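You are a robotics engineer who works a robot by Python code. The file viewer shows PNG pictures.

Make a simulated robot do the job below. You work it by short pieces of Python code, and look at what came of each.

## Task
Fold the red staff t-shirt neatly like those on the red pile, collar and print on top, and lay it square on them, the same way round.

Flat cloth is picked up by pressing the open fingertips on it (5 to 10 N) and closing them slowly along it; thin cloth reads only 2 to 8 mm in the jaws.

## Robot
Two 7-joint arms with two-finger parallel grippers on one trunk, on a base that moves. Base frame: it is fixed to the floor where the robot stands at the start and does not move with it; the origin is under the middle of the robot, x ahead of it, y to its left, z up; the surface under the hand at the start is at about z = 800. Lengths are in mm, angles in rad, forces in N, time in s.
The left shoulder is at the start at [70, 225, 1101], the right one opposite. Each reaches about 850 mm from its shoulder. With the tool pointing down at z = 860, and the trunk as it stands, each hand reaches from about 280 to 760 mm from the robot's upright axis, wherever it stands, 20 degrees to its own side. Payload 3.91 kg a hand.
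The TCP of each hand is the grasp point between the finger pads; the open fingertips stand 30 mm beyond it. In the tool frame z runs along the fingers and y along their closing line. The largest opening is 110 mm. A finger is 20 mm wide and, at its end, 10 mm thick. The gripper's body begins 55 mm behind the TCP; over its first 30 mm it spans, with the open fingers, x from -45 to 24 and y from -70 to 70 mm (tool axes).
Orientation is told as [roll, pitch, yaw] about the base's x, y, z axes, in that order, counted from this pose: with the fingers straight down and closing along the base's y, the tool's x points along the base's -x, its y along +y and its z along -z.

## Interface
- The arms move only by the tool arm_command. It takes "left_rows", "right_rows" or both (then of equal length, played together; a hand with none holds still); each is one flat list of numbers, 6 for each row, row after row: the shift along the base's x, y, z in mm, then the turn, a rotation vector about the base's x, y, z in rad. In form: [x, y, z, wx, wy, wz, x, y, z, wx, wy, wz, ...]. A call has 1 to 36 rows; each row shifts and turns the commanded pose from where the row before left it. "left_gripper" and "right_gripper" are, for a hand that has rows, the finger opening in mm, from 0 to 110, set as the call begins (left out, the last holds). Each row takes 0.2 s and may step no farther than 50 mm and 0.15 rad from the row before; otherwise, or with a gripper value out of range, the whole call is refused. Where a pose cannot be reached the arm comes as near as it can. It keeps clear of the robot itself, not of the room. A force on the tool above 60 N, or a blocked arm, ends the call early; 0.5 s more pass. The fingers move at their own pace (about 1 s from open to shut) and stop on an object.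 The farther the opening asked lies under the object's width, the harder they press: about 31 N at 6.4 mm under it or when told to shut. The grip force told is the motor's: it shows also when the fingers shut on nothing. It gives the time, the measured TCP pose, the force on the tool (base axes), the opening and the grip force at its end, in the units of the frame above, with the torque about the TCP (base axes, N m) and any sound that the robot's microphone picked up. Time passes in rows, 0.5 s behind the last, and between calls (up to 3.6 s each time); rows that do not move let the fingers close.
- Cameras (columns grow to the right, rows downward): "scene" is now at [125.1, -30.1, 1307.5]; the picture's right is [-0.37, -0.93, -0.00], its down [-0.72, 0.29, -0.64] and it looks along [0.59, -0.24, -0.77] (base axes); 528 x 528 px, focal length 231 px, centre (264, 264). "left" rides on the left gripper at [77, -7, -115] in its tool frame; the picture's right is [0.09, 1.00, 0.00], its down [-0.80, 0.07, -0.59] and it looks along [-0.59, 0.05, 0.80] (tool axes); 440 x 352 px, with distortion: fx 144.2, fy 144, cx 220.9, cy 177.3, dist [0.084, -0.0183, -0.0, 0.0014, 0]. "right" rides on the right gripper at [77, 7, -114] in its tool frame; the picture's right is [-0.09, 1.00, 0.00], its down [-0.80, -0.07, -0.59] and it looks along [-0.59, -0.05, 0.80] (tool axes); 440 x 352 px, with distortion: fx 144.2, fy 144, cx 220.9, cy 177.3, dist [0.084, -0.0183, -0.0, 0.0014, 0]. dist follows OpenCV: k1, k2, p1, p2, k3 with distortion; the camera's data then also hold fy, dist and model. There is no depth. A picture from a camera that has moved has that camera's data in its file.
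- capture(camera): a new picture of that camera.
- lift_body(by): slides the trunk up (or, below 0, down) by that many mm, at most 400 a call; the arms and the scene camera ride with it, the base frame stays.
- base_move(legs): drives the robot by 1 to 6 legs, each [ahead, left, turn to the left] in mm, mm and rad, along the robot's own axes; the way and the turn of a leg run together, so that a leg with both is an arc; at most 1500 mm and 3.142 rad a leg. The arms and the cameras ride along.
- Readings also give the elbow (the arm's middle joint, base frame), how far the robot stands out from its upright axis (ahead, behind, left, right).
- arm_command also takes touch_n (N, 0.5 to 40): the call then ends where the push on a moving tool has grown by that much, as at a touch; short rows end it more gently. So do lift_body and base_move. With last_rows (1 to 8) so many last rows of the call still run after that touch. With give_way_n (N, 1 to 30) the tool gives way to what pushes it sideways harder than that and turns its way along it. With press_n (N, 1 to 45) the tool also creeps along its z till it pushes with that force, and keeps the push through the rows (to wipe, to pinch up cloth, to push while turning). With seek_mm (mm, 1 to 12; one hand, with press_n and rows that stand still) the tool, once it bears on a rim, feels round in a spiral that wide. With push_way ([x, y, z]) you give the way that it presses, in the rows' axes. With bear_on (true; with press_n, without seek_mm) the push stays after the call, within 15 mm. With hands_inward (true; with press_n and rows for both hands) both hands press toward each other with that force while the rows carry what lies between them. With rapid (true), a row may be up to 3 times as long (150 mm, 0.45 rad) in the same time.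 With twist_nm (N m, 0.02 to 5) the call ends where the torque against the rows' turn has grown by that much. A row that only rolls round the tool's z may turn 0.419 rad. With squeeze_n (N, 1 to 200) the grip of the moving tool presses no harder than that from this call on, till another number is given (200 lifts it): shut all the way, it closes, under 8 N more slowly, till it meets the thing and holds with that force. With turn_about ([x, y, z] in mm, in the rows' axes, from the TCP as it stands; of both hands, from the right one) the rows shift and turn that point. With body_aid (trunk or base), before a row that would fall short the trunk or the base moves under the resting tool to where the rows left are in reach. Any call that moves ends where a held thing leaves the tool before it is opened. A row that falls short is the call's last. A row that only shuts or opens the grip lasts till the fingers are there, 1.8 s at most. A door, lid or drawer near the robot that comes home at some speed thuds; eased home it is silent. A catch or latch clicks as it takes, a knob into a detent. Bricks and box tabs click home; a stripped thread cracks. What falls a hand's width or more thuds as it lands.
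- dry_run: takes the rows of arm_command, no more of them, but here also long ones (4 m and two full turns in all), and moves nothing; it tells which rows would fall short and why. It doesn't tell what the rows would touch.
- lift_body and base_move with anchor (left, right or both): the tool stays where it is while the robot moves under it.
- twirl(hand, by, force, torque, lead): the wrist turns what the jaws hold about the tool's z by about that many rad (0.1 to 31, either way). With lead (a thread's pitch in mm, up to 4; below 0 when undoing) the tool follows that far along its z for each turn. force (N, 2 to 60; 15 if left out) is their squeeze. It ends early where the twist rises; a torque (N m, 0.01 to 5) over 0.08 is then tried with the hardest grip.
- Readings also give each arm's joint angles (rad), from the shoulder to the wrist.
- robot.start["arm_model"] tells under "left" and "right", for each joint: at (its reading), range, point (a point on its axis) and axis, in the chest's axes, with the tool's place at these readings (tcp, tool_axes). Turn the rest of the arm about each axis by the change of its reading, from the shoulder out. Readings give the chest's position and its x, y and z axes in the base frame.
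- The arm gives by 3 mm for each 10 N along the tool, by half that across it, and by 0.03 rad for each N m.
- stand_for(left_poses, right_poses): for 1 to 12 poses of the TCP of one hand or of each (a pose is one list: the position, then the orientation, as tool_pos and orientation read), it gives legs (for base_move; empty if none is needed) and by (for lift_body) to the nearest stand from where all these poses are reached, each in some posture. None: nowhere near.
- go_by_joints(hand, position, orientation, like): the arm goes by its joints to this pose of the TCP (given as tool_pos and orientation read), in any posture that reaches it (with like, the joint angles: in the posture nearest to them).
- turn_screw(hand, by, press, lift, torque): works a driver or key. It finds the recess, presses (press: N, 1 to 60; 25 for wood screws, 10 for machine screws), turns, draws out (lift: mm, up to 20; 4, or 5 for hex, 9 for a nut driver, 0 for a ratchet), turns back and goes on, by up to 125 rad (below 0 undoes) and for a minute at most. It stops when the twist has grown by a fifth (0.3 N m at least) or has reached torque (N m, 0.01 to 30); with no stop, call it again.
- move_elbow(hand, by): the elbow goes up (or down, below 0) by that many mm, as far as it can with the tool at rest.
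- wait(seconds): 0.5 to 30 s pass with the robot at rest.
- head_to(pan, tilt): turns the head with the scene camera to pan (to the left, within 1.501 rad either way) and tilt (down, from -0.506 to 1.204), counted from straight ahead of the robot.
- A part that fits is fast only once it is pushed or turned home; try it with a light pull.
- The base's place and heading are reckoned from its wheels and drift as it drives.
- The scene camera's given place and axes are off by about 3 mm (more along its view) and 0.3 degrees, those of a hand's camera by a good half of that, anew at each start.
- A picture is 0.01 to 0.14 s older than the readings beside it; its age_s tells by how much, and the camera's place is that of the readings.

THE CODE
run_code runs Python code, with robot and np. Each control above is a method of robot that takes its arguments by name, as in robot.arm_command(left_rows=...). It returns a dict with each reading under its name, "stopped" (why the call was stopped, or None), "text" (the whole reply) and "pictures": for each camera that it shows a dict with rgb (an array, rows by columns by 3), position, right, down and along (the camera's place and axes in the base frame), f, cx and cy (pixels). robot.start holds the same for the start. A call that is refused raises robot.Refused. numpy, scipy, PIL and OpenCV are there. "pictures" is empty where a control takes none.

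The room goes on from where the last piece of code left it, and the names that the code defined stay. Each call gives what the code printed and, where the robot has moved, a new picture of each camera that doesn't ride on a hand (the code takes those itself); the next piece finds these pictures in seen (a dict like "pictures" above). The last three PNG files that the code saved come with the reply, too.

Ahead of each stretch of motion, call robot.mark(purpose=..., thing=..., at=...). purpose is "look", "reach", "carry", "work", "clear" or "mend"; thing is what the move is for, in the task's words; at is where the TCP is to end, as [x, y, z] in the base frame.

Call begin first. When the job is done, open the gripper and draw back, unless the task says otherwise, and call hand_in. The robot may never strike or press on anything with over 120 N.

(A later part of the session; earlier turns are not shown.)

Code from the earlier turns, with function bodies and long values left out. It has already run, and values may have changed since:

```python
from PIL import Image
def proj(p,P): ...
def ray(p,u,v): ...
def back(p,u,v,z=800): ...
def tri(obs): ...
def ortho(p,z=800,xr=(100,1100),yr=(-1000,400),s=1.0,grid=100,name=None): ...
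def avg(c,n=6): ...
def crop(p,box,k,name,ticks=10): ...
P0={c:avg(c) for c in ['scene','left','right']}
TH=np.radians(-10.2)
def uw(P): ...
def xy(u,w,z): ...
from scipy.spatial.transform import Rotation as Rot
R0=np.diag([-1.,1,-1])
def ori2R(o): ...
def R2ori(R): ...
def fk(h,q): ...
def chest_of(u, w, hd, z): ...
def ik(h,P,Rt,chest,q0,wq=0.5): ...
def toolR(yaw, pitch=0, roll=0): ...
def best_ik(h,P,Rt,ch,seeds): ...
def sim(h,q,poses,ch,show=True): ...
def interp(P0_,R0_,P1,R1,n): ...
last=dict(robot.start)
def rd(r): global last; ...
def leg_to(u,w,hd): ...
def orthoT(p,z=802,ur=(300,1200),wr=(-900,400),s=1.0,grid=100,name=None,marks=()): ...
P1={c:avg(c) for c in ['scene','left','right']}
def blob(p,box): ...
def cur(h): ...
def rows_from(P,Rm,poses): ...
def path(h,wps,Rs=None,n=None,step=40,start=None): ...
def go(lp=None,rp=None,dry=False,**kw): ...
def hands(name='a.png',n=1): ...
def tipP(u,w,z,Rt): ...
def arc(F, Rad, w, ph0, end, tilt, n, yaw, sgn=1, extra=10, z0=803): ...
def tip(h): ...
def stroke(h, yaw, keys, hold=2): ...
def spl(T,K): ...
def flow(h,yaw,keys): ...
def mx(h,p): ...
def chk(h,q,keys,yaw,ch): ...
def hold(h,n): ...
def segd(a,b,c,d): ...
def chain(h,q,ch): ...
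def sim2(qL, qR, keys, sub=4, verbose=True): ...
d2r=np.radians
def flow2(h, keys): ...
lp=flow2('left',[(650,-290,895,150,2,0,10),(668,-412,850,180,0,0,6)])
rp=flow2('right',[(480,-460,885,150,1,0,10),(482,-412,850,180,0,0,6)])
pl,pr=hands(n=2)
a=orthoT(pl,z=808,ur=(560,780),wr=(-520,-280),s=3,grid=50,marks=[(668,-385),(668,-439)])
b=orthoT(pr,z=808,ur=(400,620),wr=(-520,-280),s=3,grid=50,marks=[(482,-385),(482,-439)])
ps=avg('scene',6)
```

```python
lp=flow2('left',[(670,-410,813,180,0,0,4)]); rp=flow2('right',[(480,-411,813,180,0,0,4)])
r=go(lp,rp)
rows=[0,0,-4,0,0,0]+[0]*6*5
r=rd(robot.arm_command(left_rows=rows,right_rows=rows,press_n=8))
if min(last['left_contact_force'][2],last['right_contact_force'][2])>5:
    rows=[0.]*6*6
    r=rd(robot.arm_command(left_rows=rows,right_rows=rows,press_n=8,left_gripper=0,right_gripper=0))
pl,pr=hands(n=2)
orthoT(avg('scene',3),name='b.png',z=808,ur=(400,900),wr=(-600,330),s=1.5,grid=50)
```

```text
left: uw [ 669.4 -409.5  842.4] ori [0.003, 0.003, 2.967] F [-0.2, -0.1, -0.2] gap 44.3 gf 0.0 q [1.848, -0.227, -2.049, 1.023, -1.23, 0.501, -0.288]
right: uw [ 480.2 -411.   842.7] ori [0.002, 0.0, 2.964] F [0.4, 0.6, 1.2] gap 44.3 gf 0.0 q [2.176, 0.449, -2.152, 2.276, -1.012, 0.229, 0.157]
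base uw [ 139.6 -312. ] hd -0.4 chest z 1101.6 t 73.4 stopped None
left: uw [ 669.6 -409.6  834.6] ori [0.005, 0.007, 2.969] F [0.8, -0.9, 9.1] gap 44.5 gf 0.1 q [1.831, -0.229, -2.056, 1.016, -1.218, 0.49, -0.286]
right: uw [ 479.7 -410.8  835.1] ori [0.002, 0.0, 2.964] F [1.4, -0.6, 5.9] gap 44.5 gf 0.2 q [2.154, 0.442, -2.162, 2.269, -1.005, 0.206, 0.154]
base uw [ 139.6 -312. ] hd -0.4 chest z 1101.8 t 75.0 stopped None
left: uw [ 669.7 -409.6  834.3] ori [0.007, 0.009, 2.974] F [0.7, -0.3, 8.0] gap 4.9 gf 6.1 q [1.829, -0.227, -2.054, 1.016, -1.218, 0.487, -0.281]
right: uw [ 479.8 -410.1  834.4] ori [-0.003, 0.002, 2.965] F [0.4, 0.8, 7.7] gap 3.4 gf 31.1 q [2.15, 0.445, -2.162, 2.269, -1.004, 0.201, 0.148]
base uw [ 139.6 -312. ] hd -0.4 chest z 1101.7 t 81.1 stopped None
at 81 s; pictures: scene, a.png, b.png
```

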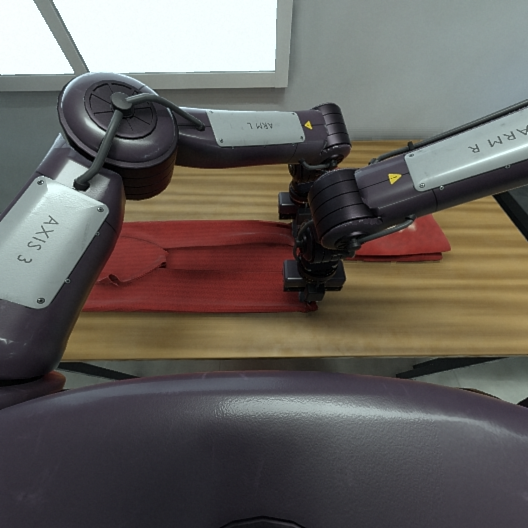

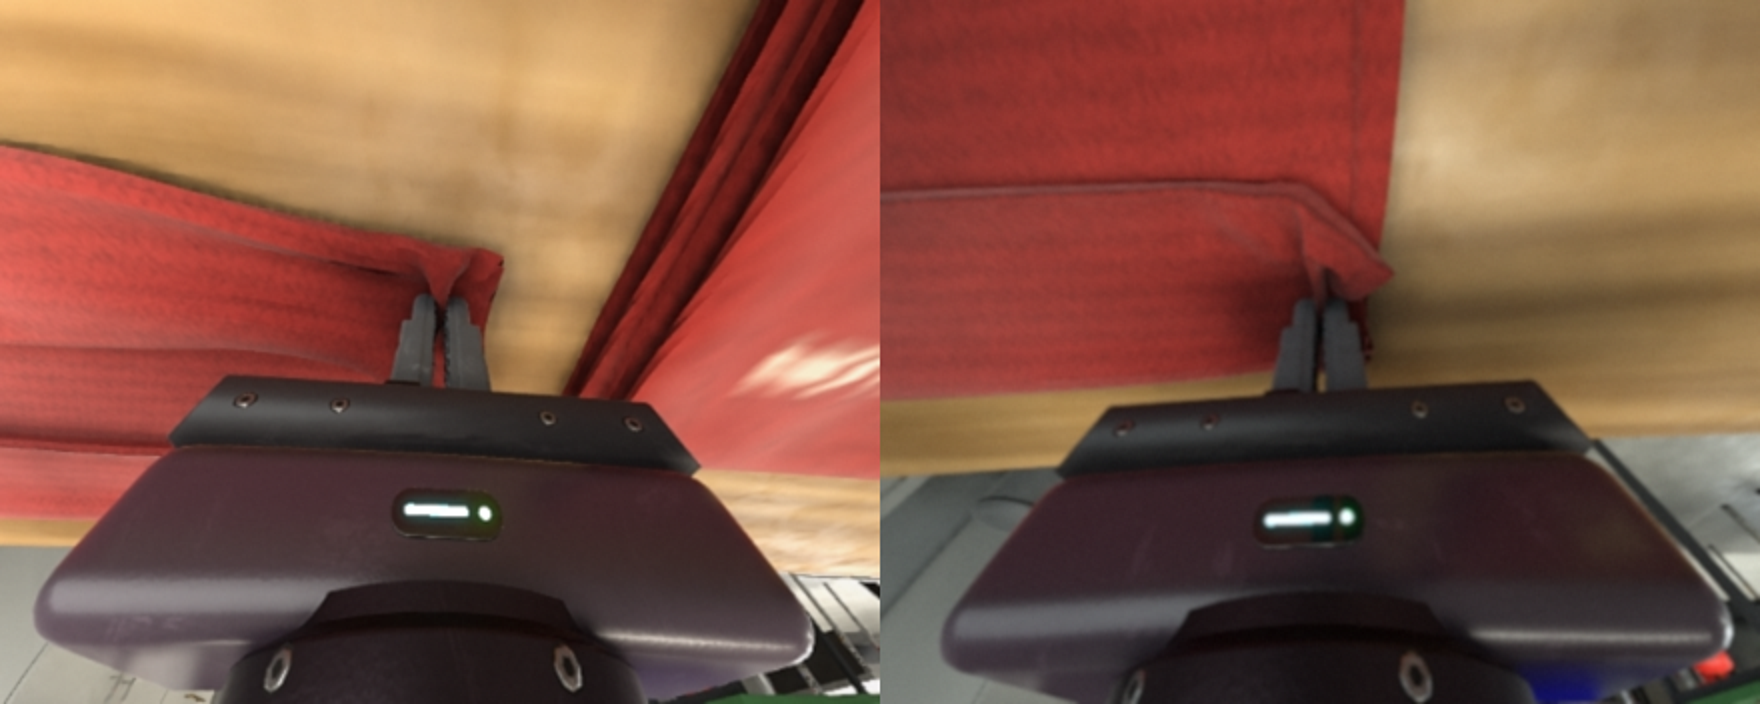

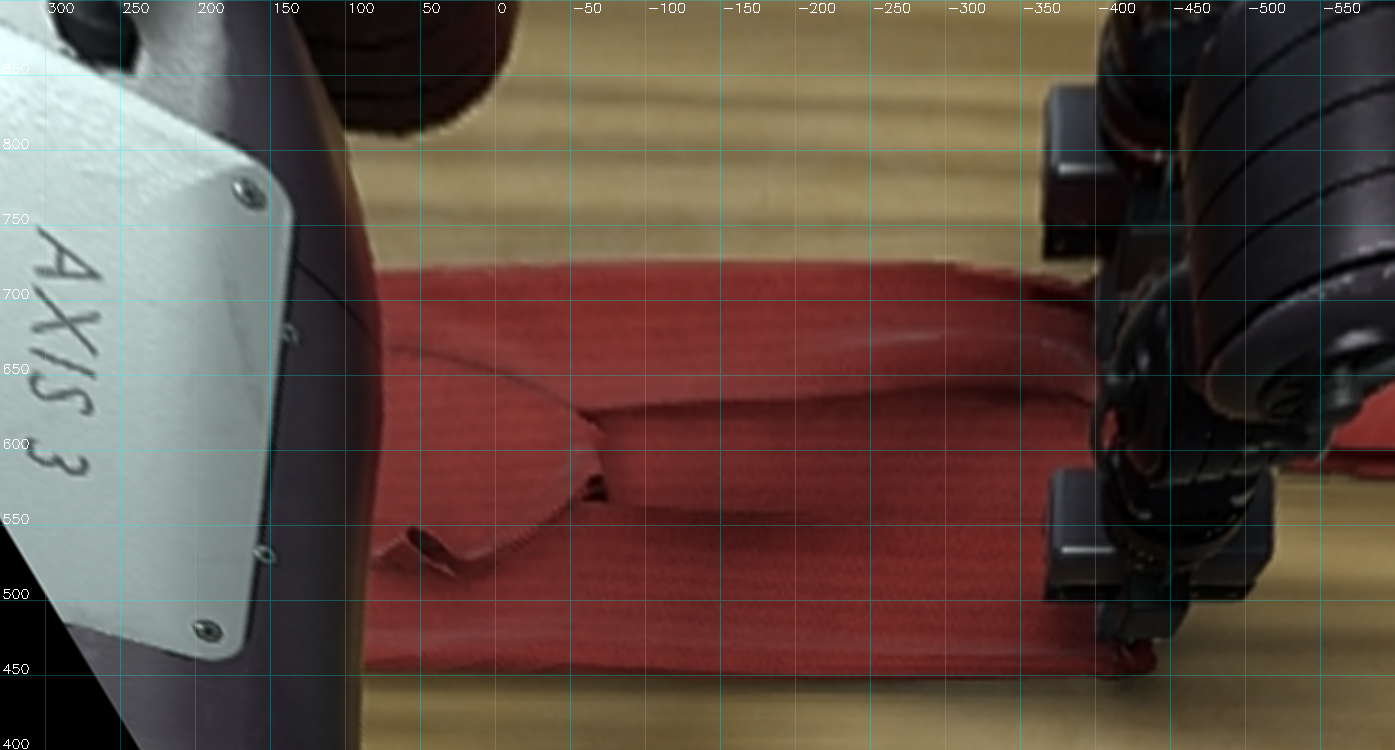

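```python
pl=avg('left',5);pr=avg('right',5)
a=orthoT(pl,z=806,ur=(540,760),wr=(-500,-300),s=3.5,grid=50); b=orthoT(pr,z=806,ur=(400,620),wr=(-500,-300),s=3.5,grid=50)
Image.fromarray(np.hstack([a,b])).save('c.png')
crop(pl,(170,105,280,200),9,'a.png',20);crop(pr,(170,70,280,200),8,'b.png',20)
```

```text
at 81 s; pictures: c.png, a.png, b.png
```

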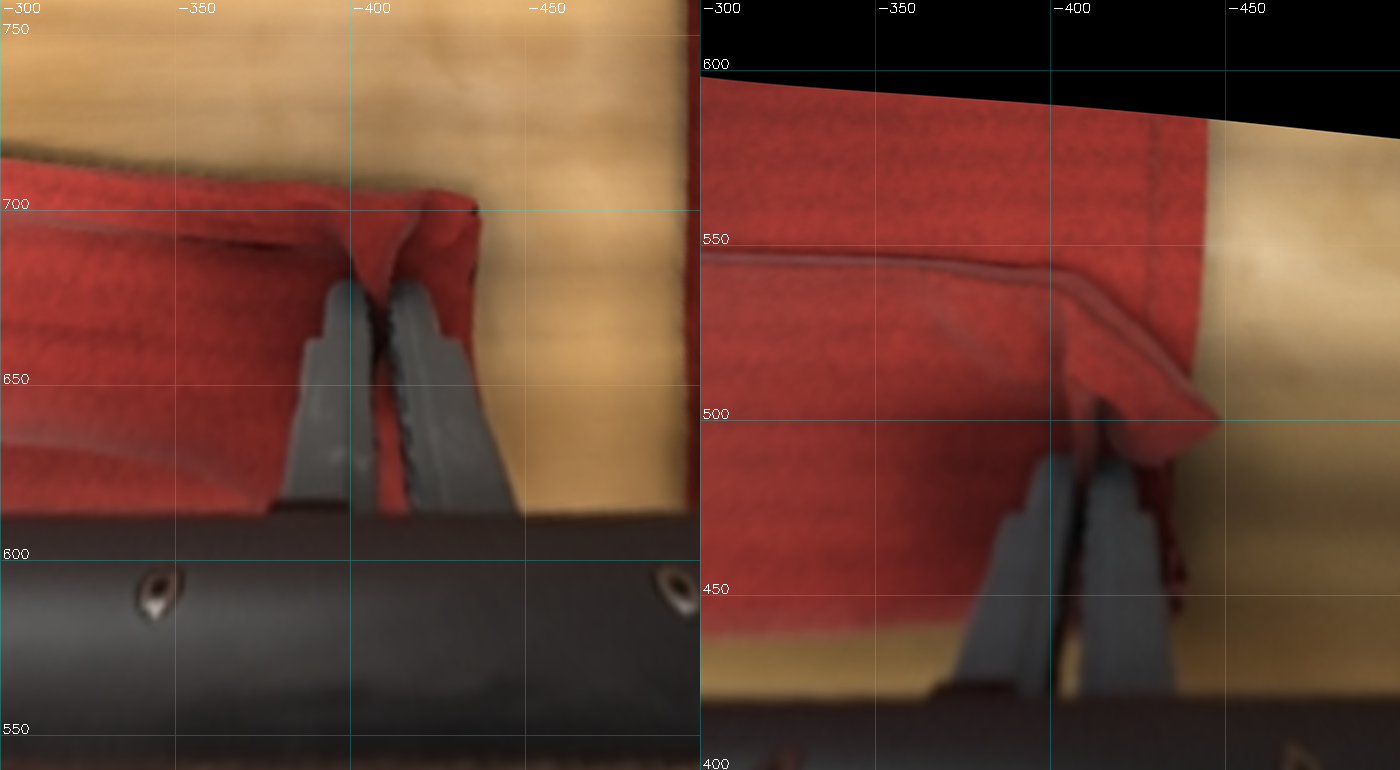

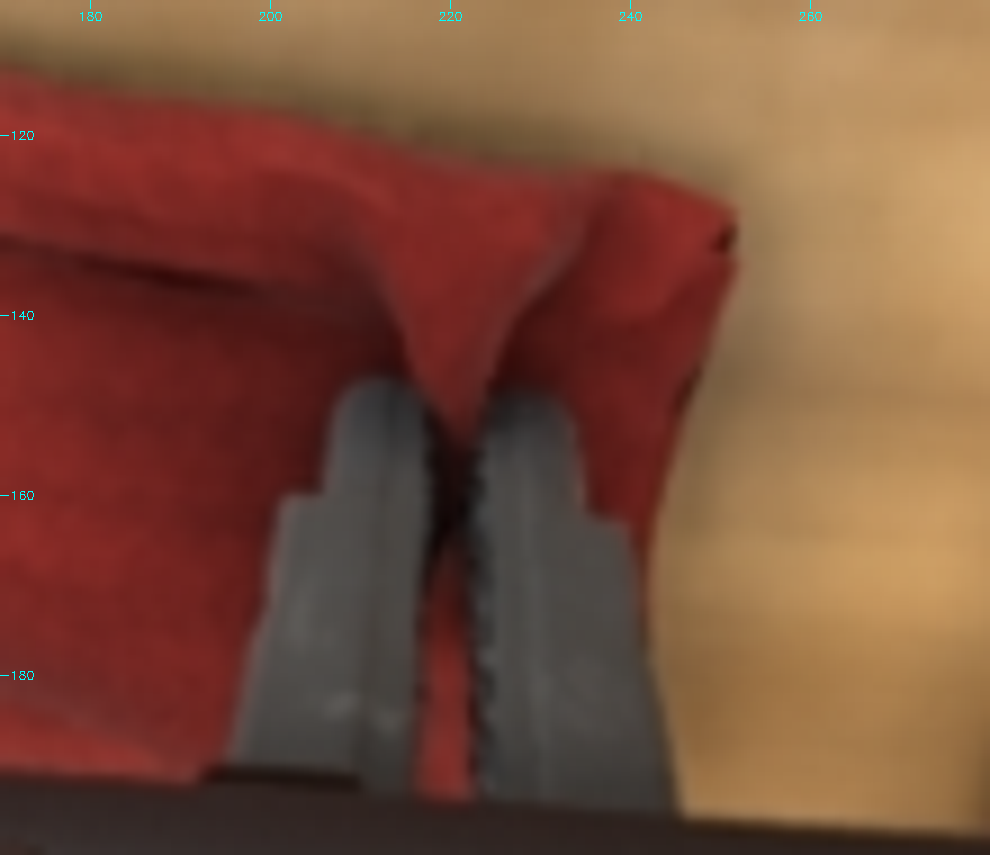

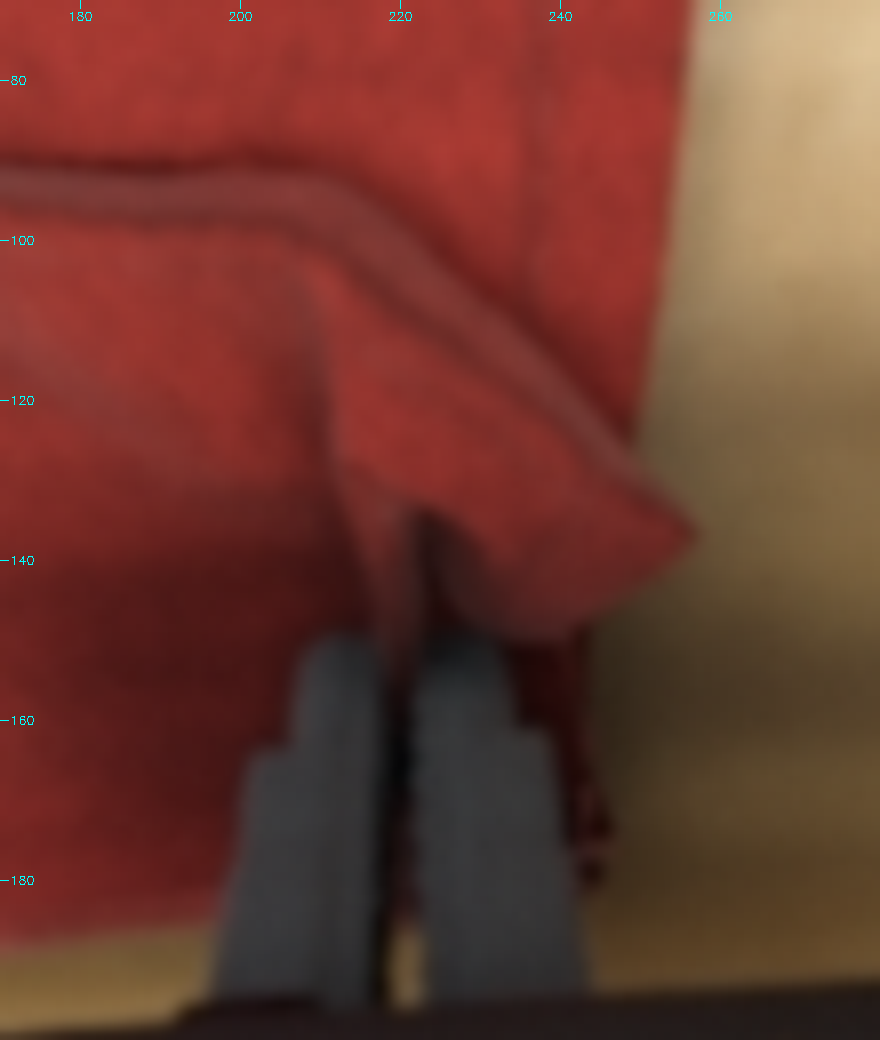

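```python
lp=flow2('left',[(670,-400,850,180,0,0,3),(670,-372,915,180,0,0,4)]); rp=flow2('right',[(480,-400,850,180,0,0,3),(480,-372,915,180,0,0,4)])
robot.mark(purpose='work',thing='red staff t-shirt: fold the hem up to the collar',at=xy(670,170,860).tolist())
r=go(lp,rp)
pl,pr=hands(n=2)
crop(avg('scene',3),(180,170,400,340),6,'b.png',20)
```

```text
left: uw [ 670.  -371.9  941.4] ori [-0.005, -0.01, 2.96] F [-0.7, -0.7, -2.1] gap 4.4 gf 4.5 q [2.107, -0.131, -2.084, 1.155, -1.26, 0.723, -0.311]
right: uw [ 479.9 -372.7  941.7] ori [-0.002, 0.0, 2.964] F [-0.6, 0.1, -0.8] gap 3.4 gf 31.3 q [2.339, 0.422, -1.925, 2.222, -1.124, 0.536, 0.222]
base uw [ 139.6 -312. ] hd -0.4 chest z 1102.0 t 83.6 stopped None
at 84 s; pictures: scene, a.png, b.png
```

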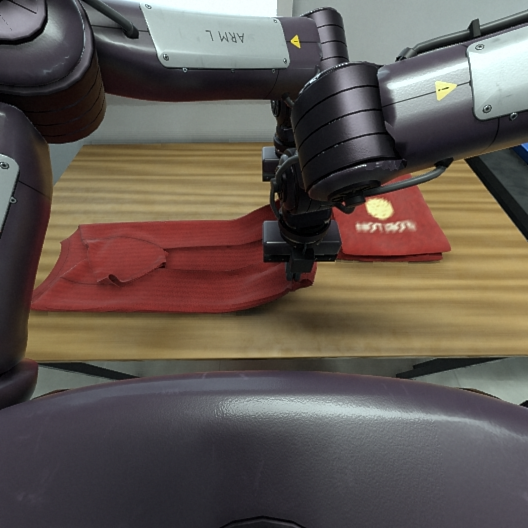

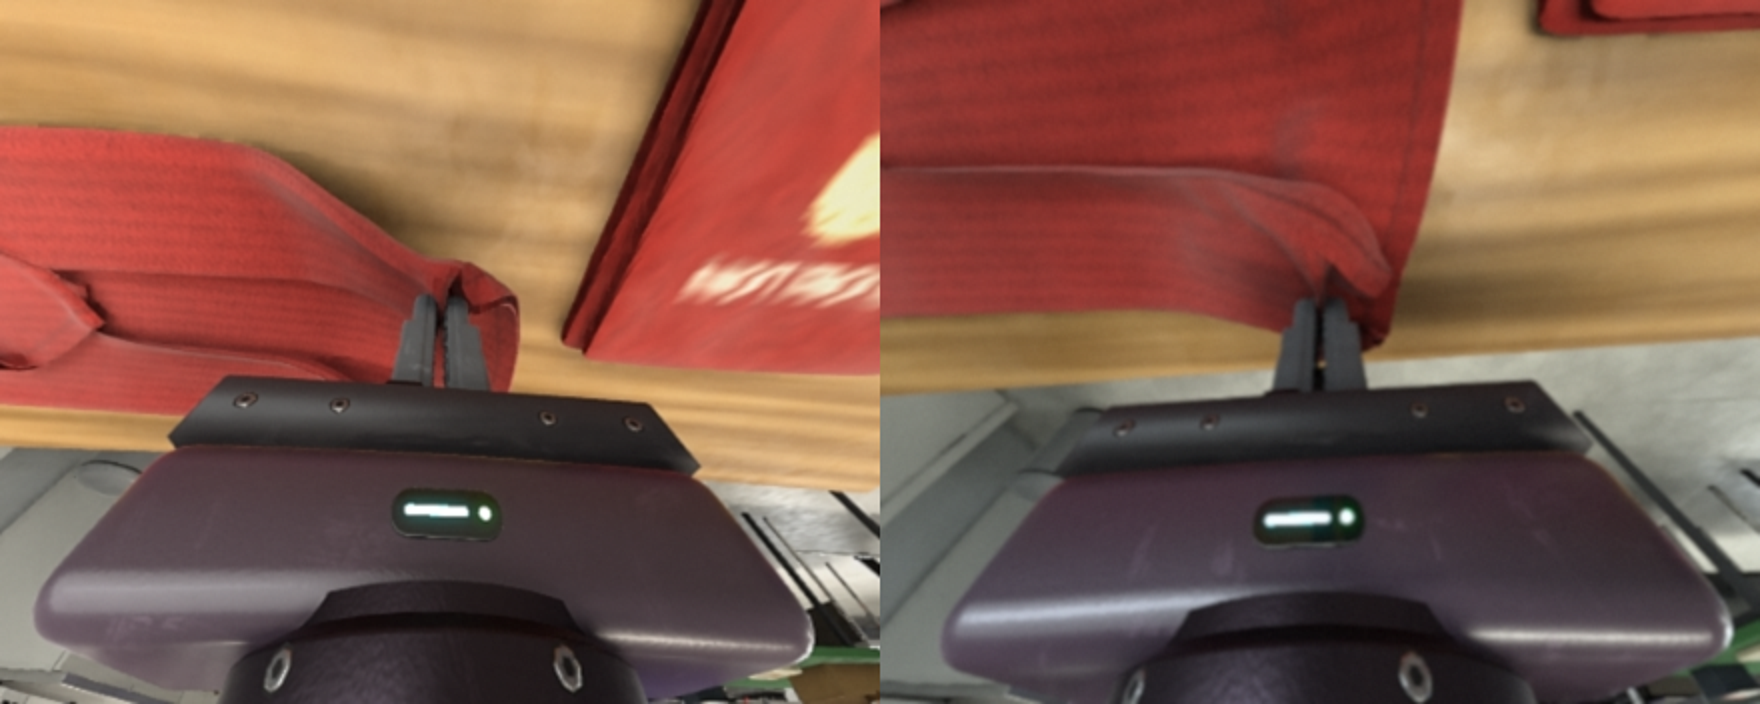

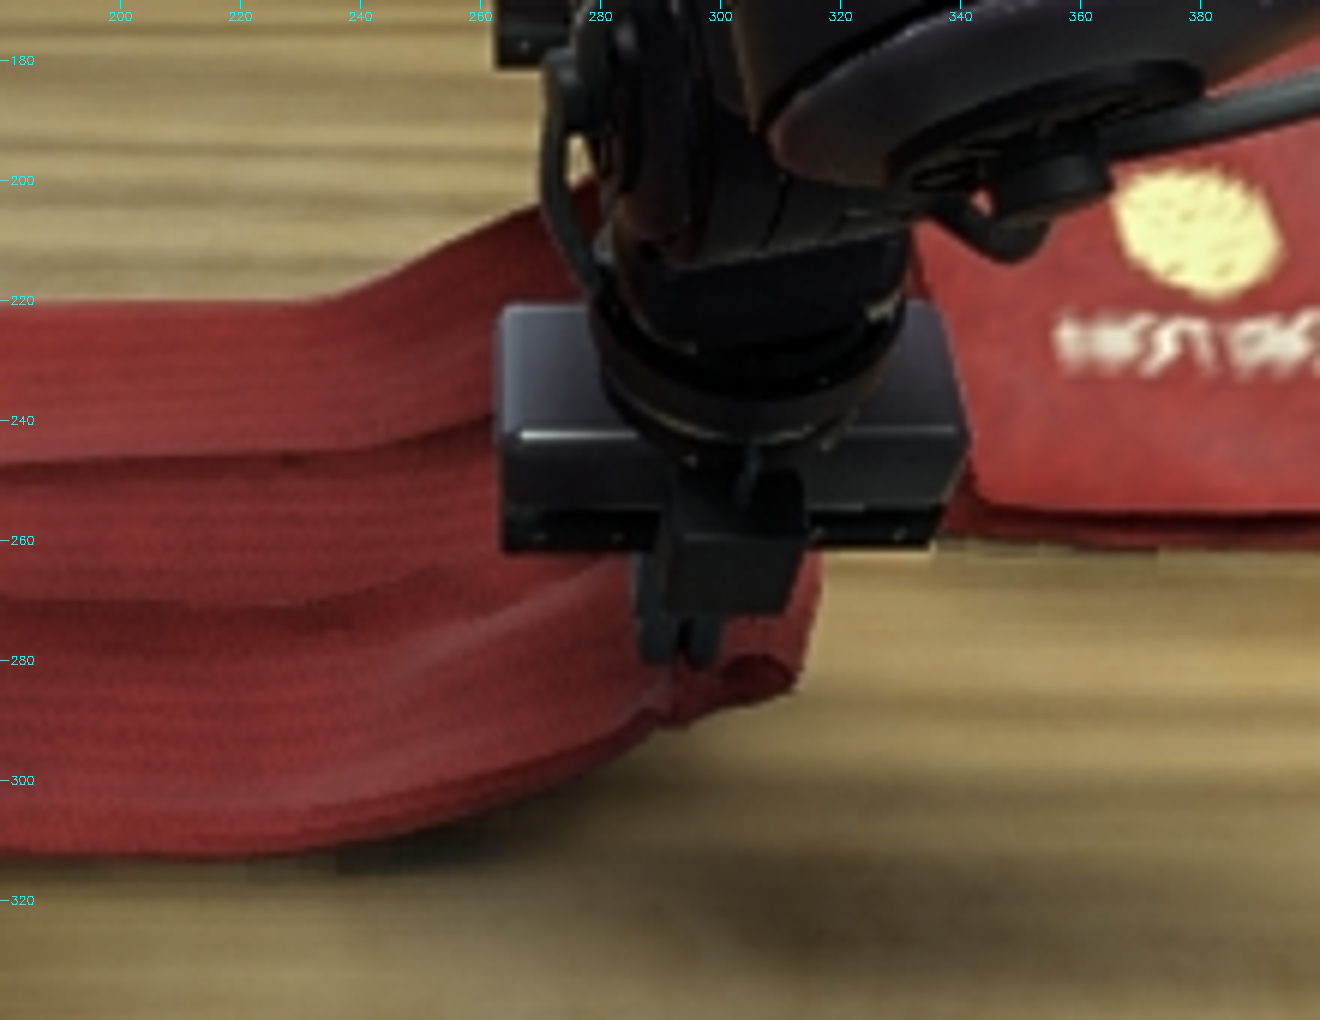

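```python
lp=flow2('left',[(670,-395,1008,180,0,0,6)]); rp=flow2('right',[(480,-395,1008,180,0,0,6)])
t=go(lp,rp,dry=True)
if 'every row' in t:
    r=go(lp,rp)
    pl,pr=hands(n=2)
    ps=avg('scene',3)
    orthoT(ps,name='b.png',z=804,ur=(400,900),wr=(-600,330),s=1.5,grid=50)
```

```text
left hand would fall short: row 6 (row 6: the arm would meet the robot's body; short by 12.0 mm and 0.0 rad; the last pose is in reach with the trunk moved by 50.0 mm; with body_aid the robot looks for a place from which the rows are in reach)
at 84 s; pictures: scene
```

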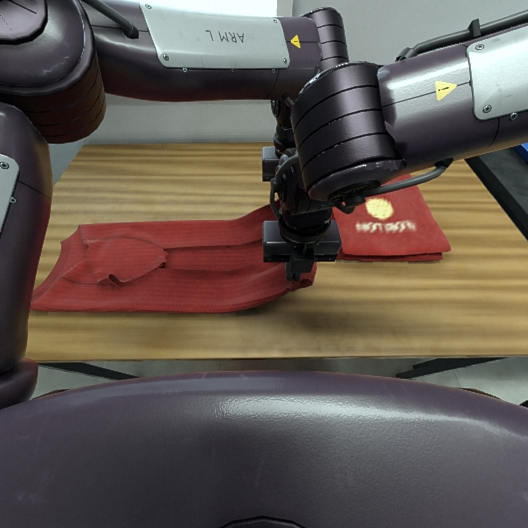

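```python
qL=np.array(last['left_joint angles']);qR=np.array(last['right_joint angles'])
Y=lambda roll=0: toolR(np.pi,0,d2r(roll))
for wb in (6,30):
    b0_=(140,-312,0,1102); b1_=(140,-312,0,1197); b2_=(140,wb,0,1197)
    keys=[(b0_,(670,-372,912),Y(),(480,-372,912),Y()),
      (b2_,(670,wb-60,1007),Y(),(480,wb-60,1007),Y()),
      (b2_,(670,40,920),Y(-10),(480,40,920),Y(-10)),
      (b2_,(670,95,840),Y(-15),(480,95,840),Y(-15)),
      (b2_,(670,180,820),Y(15),(480,180,820),Y(15)),
      (b2_,(670,-180,806),Y(0),(480,-180,806),Y(0)),]
    sim2(qL,qR,keys)
```

```text
[ 140 -312    0 1102] (670, -372, 912) L e0 [ 2.1  -0.16 -2.09  1.13 -1.25  0.72 -0.31] | R e0 [ 2.34  0.44 -1.94  2.23 -1.13  0.53  0.21] d144
[ 140    6    0 1197] (670, -54, 1007) L e0 [ 2.1  -0.16 -2.09  1.13 -1.25  0.72 -0.31] | R e0 [ 2.34  0.44 -1.94  2.23 -1.13  0.53  0.21] d144
[ 140    6    0 1197] (670, 40, 920) L e0 [ 1.95  0.3  -2.1   1.51 -1.01  0.45 -0.31] | R e0 [ 2.14 -0.11 -1.99  1.87 -1.12  0.47  0.35] d153
[ 140    6    0 1197] (670, 95, 840) L e0 [ 1.81  0.47 -2.19  1.54 -0.83  0.35 -0.44] | R e0 [ 1.79 -0.38 -2.    1.46 -1.34  0.32  0.22] d152
[ 140    6    0 1197] (670, 180, 820) L e0 [ 1.84  0.2  -2.37  1.42 -1.13  0.28 -0.41] | R e0 [ 1.65 -0.14 -1.95  1.63 -0.92  0.    0.2 ] d142
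[ 140    6    0 1197] (670, -180, 806) L e44 [ 1.31 -0.38 -1.46  0.57 -1.38 -0.3  -0.68] | R e0 [ 1.92  0.74 -2.37  2.22 -0.97 -0.11 -0.23] d133
[ 140 -312    0 1102] (670, -372, 912) L e0 [ 2.1  -0.16 -2.09  1.13 -1.25  0.72 -0.31] | R e0 [ 2.34  0.44 -1.94  2.23 -1.13  0.53  0.21] d144
[ 140   30    0 1197] (670, -30, 1007) L e0 [ 2.1  -0.16 -2.09  1.13 -1.25  0.72 -0.31] | R e0 [ 2.34  0.44 -1.94  2.23 -1.13  0.53  0.21] d144
[ 140   30    0 1197] (670, 40, 920) L e0 [ 1.94  0.24 -2.08  1.47 -1.01  0.45 -0.28] | R e0 [ 2.14 -0.04 -2.    1.94 -1.12  0.44  0.34] d152
[ 140   30    0 1197] (670, 95, 840) L e0 [ 1.8   0.42 -2.17  1.52 -0.83  0.34 -0.4 ] | R e0 [ 1.96 -0.38 -2.13  1.61 -1.11  0.44  0.34] d163
[ 140   30    0 1197] (670, 180, 820) L e0 [ 1.83  0.14 -2.35  1.39 -1.14  0.3  -0.38] | R e0 [ 1.82 -0.14 -2.1   1.74 -0.72  0.07  0.32] d147
[ 140   30    0 1197] (670, -180, 806) L e59 [ 1.3  -0.38 -1.45  0.61 -1.35 -0.32 -0.66] | R e0 [ 2.04  0.73 -2.55  2.24 -0.86 -0.08 -0.27] d133
at 84 s; pictures: none, as the robot has not moved
```

```python
r=rd(robot.lift_body(by=95))
pl,pr=hands(n=2)
ps=avg('scene',3)
orthoT(ps,name='b.png',z=804,ur=(400,900),wr=(-600,330),s=1.5,grid=50)
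```

```text
left: uw [ 670.6 -371.4 1035.8] ori [-0.005, -0.01, 2.96] F [0.0, 0.8, -1.0] gap 4.4 gf 4.6 q [2.11, -0.131, -2.086, 1.161, -1.257, 0.724, -0.307]
right: uw [ 480.6 -372.2 1035.2] ori [-0.002, 0.0, 2.964] F [0.1, -0.2, 0.3] gap 3.4 gf 31.1 q [2.349, 0.415, -1.937, 2.222, -1.108, 0.539, 0.225]
base uw [ 139.6 -312. ] hd -0.4 chest z 1196.1 t 85.3 stopped None
at 86 s; pictures: scene, a.png, b.png
```

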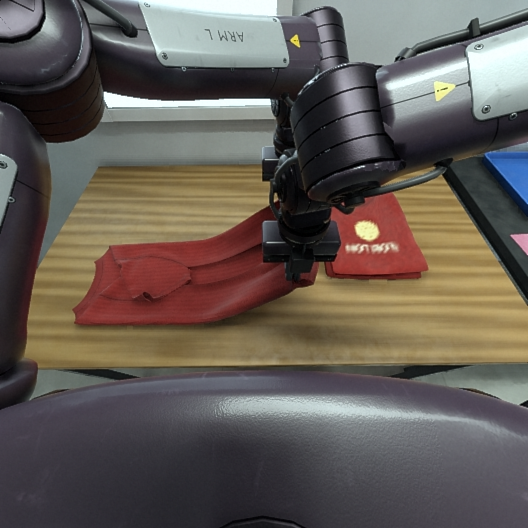

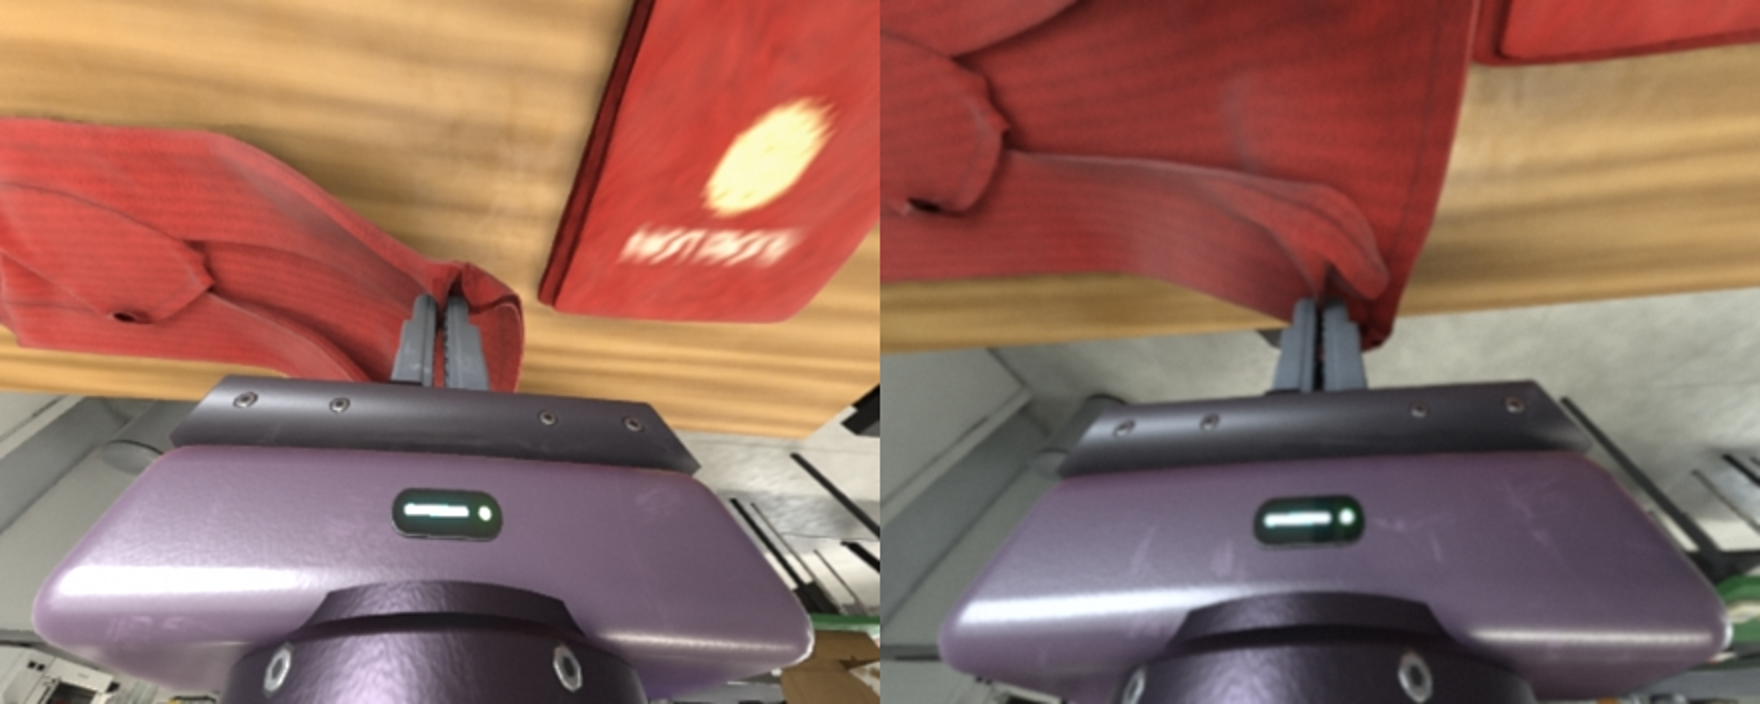

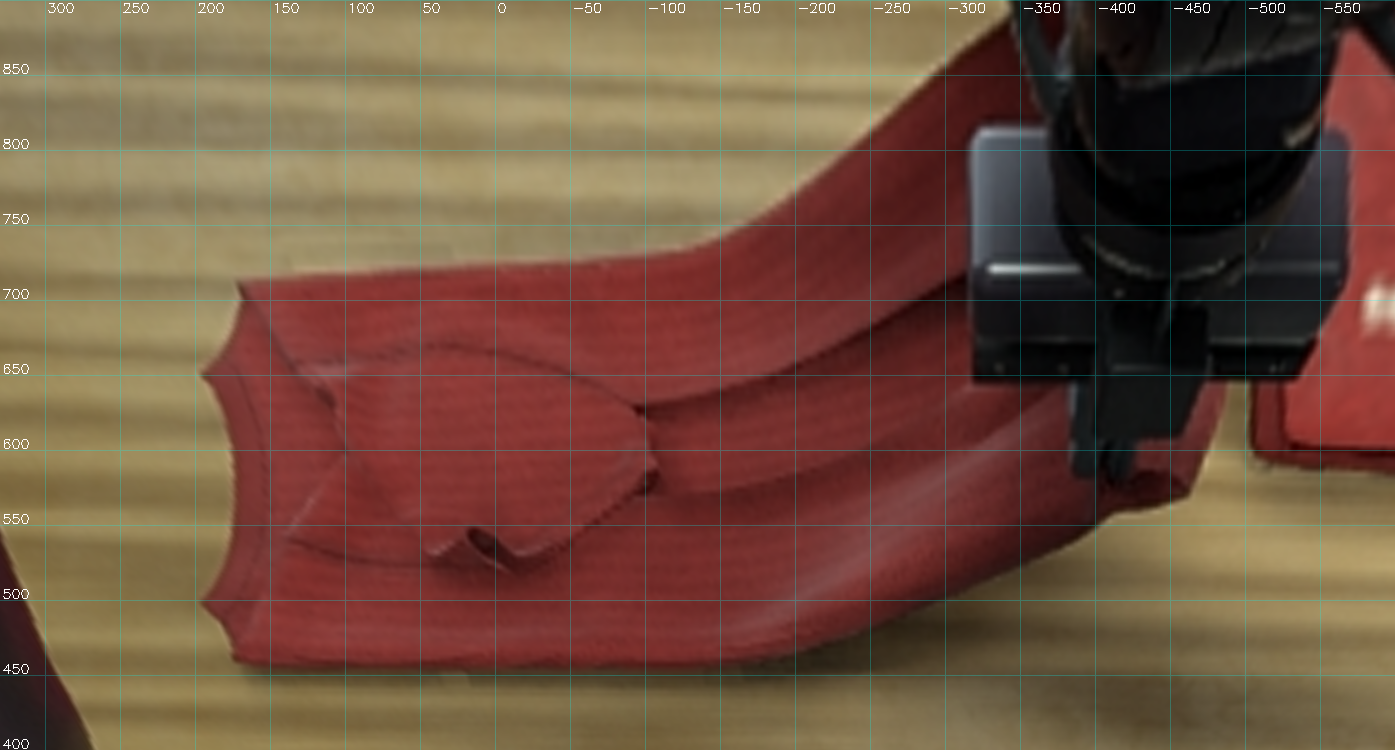

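```python
r=rd(robot.base_move(legs=[leg_to(139.6,18,np.radians(-0.2))]))
pl,pr=hands(n=2)
ps=avg('scene',3)
orthoT(ps,name='b.png',z=804,ur=(400,900),wr=(-600,330),s=1.5,grid=50)
```

```text
left: uw [ 670.2  -48.6 1036.3] ori [-0.007, -0.011, 2.964] F [-0.4, 1.0, -0.8] gap 4.4 gf 4.0 q [2.11, -0.131, -2.086, 1.161, -1.257, 0.724, -0.307]
right: uw [ 480.8  -49.8 1036. ] ori [-0.003, 0.0, 2.967] F [0.6, 0.3, 0.8] gap 3.4 gf 31.3 q [2.351, 0.417, -1.936, 2.222, -1.11, 0.541, 0.225]
base uw [140.8   4.6] hd 0.1 chest z 1196.2 t 88.4 stopped None
at 89 s; pictures: scene, a.png, b.png
```

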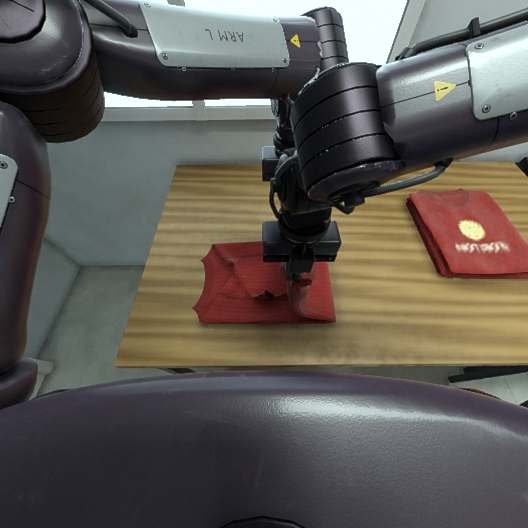

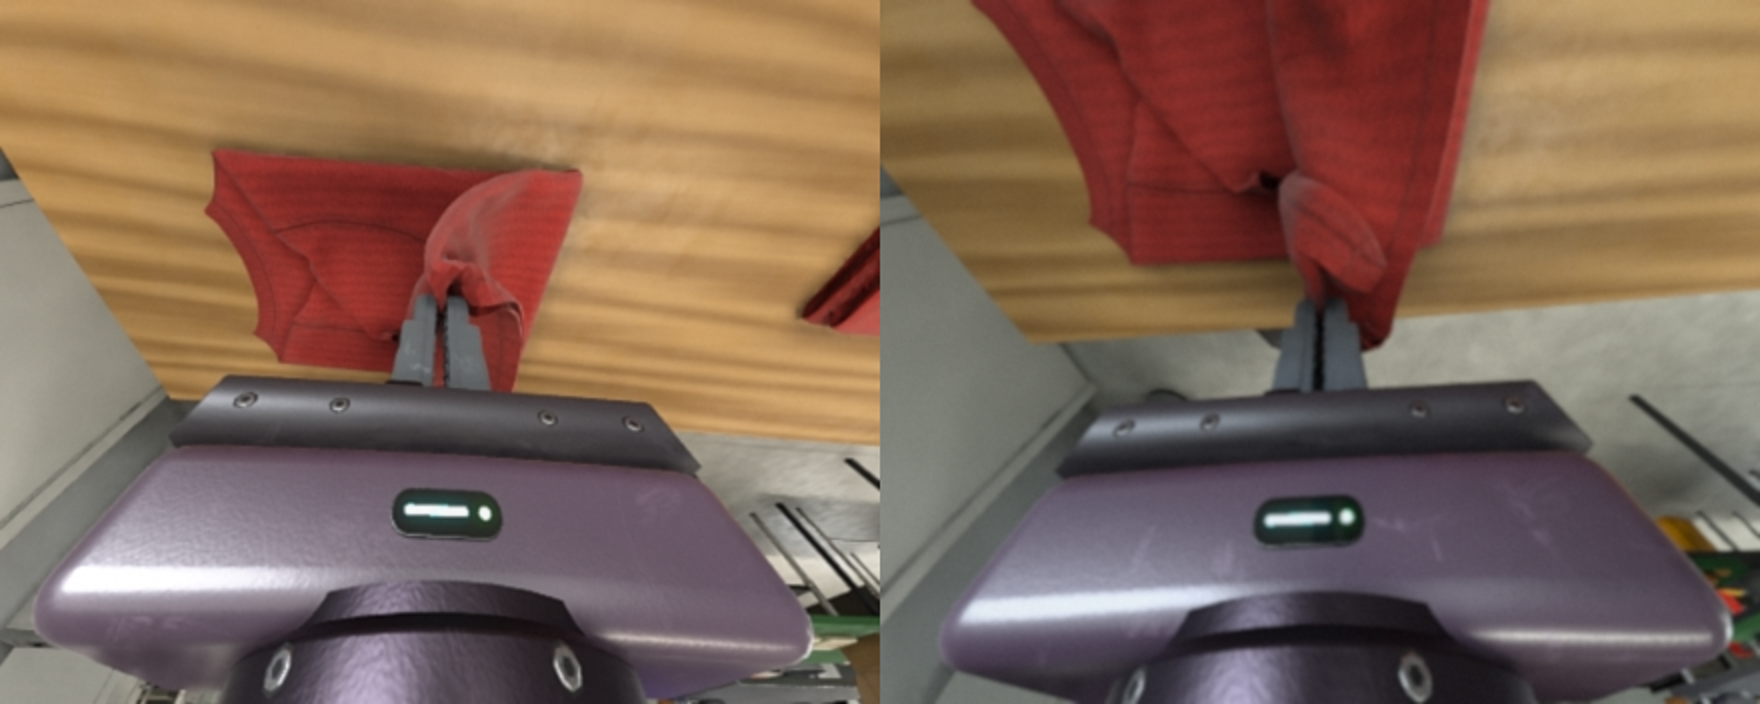

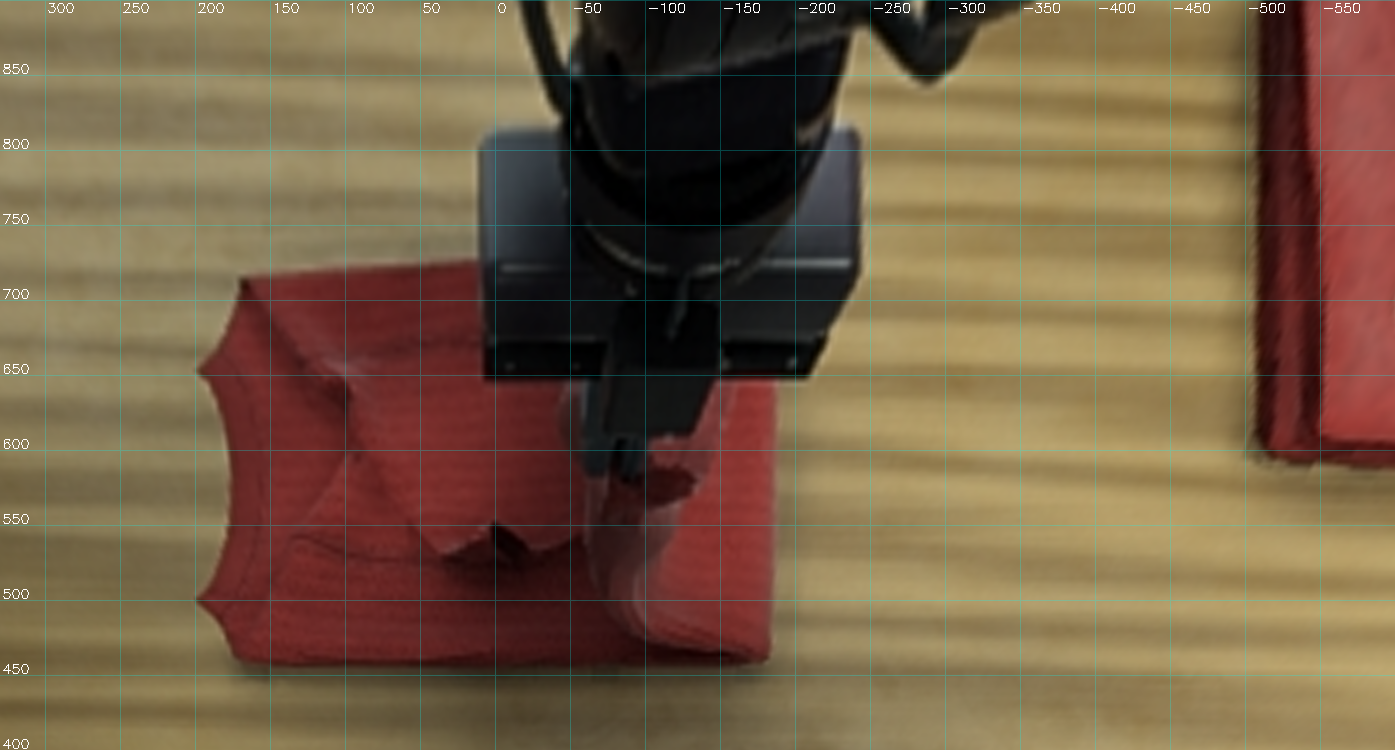

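```python
for ro in (-18,-14,-10,-5):
    lp=flow2('left',[(672,45,930,180,0,ro/2,6),(672,108,845,180,0,ro,6)]); rp=flow2('right',[(482,45,930,180,0,ro/2,6),(482,108,845,180,0,ro,6)])
    t=go(lp,rp,dry=True)
    if 'every row' in t: break
print(ro)
if 'every row' in t:
    r=go(lp,rp)
    pl,pr=hands(n=2)
    ps=avg('scene',3)
    orthoT(ps,name='b.png',z=812,ur=(400,800),wr=(-300,300),s=2,grid=50)
    a=orthoT(pl,z=812,ur=(420,780),wr=(-180,250),s=1.8,grid=50); b=orthoT(pr,z=812,ur=(420,780),wr=(-180,250),s=1.8,grid=50)
    Image.fromarray(np.hstack([a,b])).save('c.png')
```

```text
right hand would fall short: row 10, 11, 12 (row 10: the arm would meet the robot's body; short by 10.0 mm and 0.017 rad; no clear posture reaches the last pose from here; it does with the base 71.0 mm ahead and 71.0 to the left; it does with the tool turned by [0.262, -0.052, 0.0] rad about the base axes; with body_aid the robot looks for a place from which the rows are in reach)
right hand would fall short: row 11 (row 11: the arm would meet the robot's body; short by 7.0 mm and 0.0 rad; no clear posture reaches the last pose from here; it does with the base 71.0 mm ahead and 71.0 to the left; it does with the tool turned by [0.262, -0.052, 0.0] rad about the base axes; with body_aid the robot looks for a place from which the rows are in reach)
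every row is in reach
-10
left: uw [672.5 114.9 874.7] ori [0.18, -0.002, 2.967] F [0.4, 0.8, 0.0] gap 4.6 gf 4.4 q [1.859, 0.445, -2.21, 1.552, -0.894, 0.344, -0.422]
right: uw [482.2 115.  874.9] ori [0.173, 0.002, 2.965] F [1.2, -0.4, 0.7] gap 3.4 gf 30.5 q [1.859, -0.344, -2.004, 1.545, -1.218, 0.33, 0.278]
base uw [140.8   5. ] hd 0.1 chest z 1196.0 t 92.9 stopped None
at 93 s; pictures: scene, a.png, b.png, c.png
```

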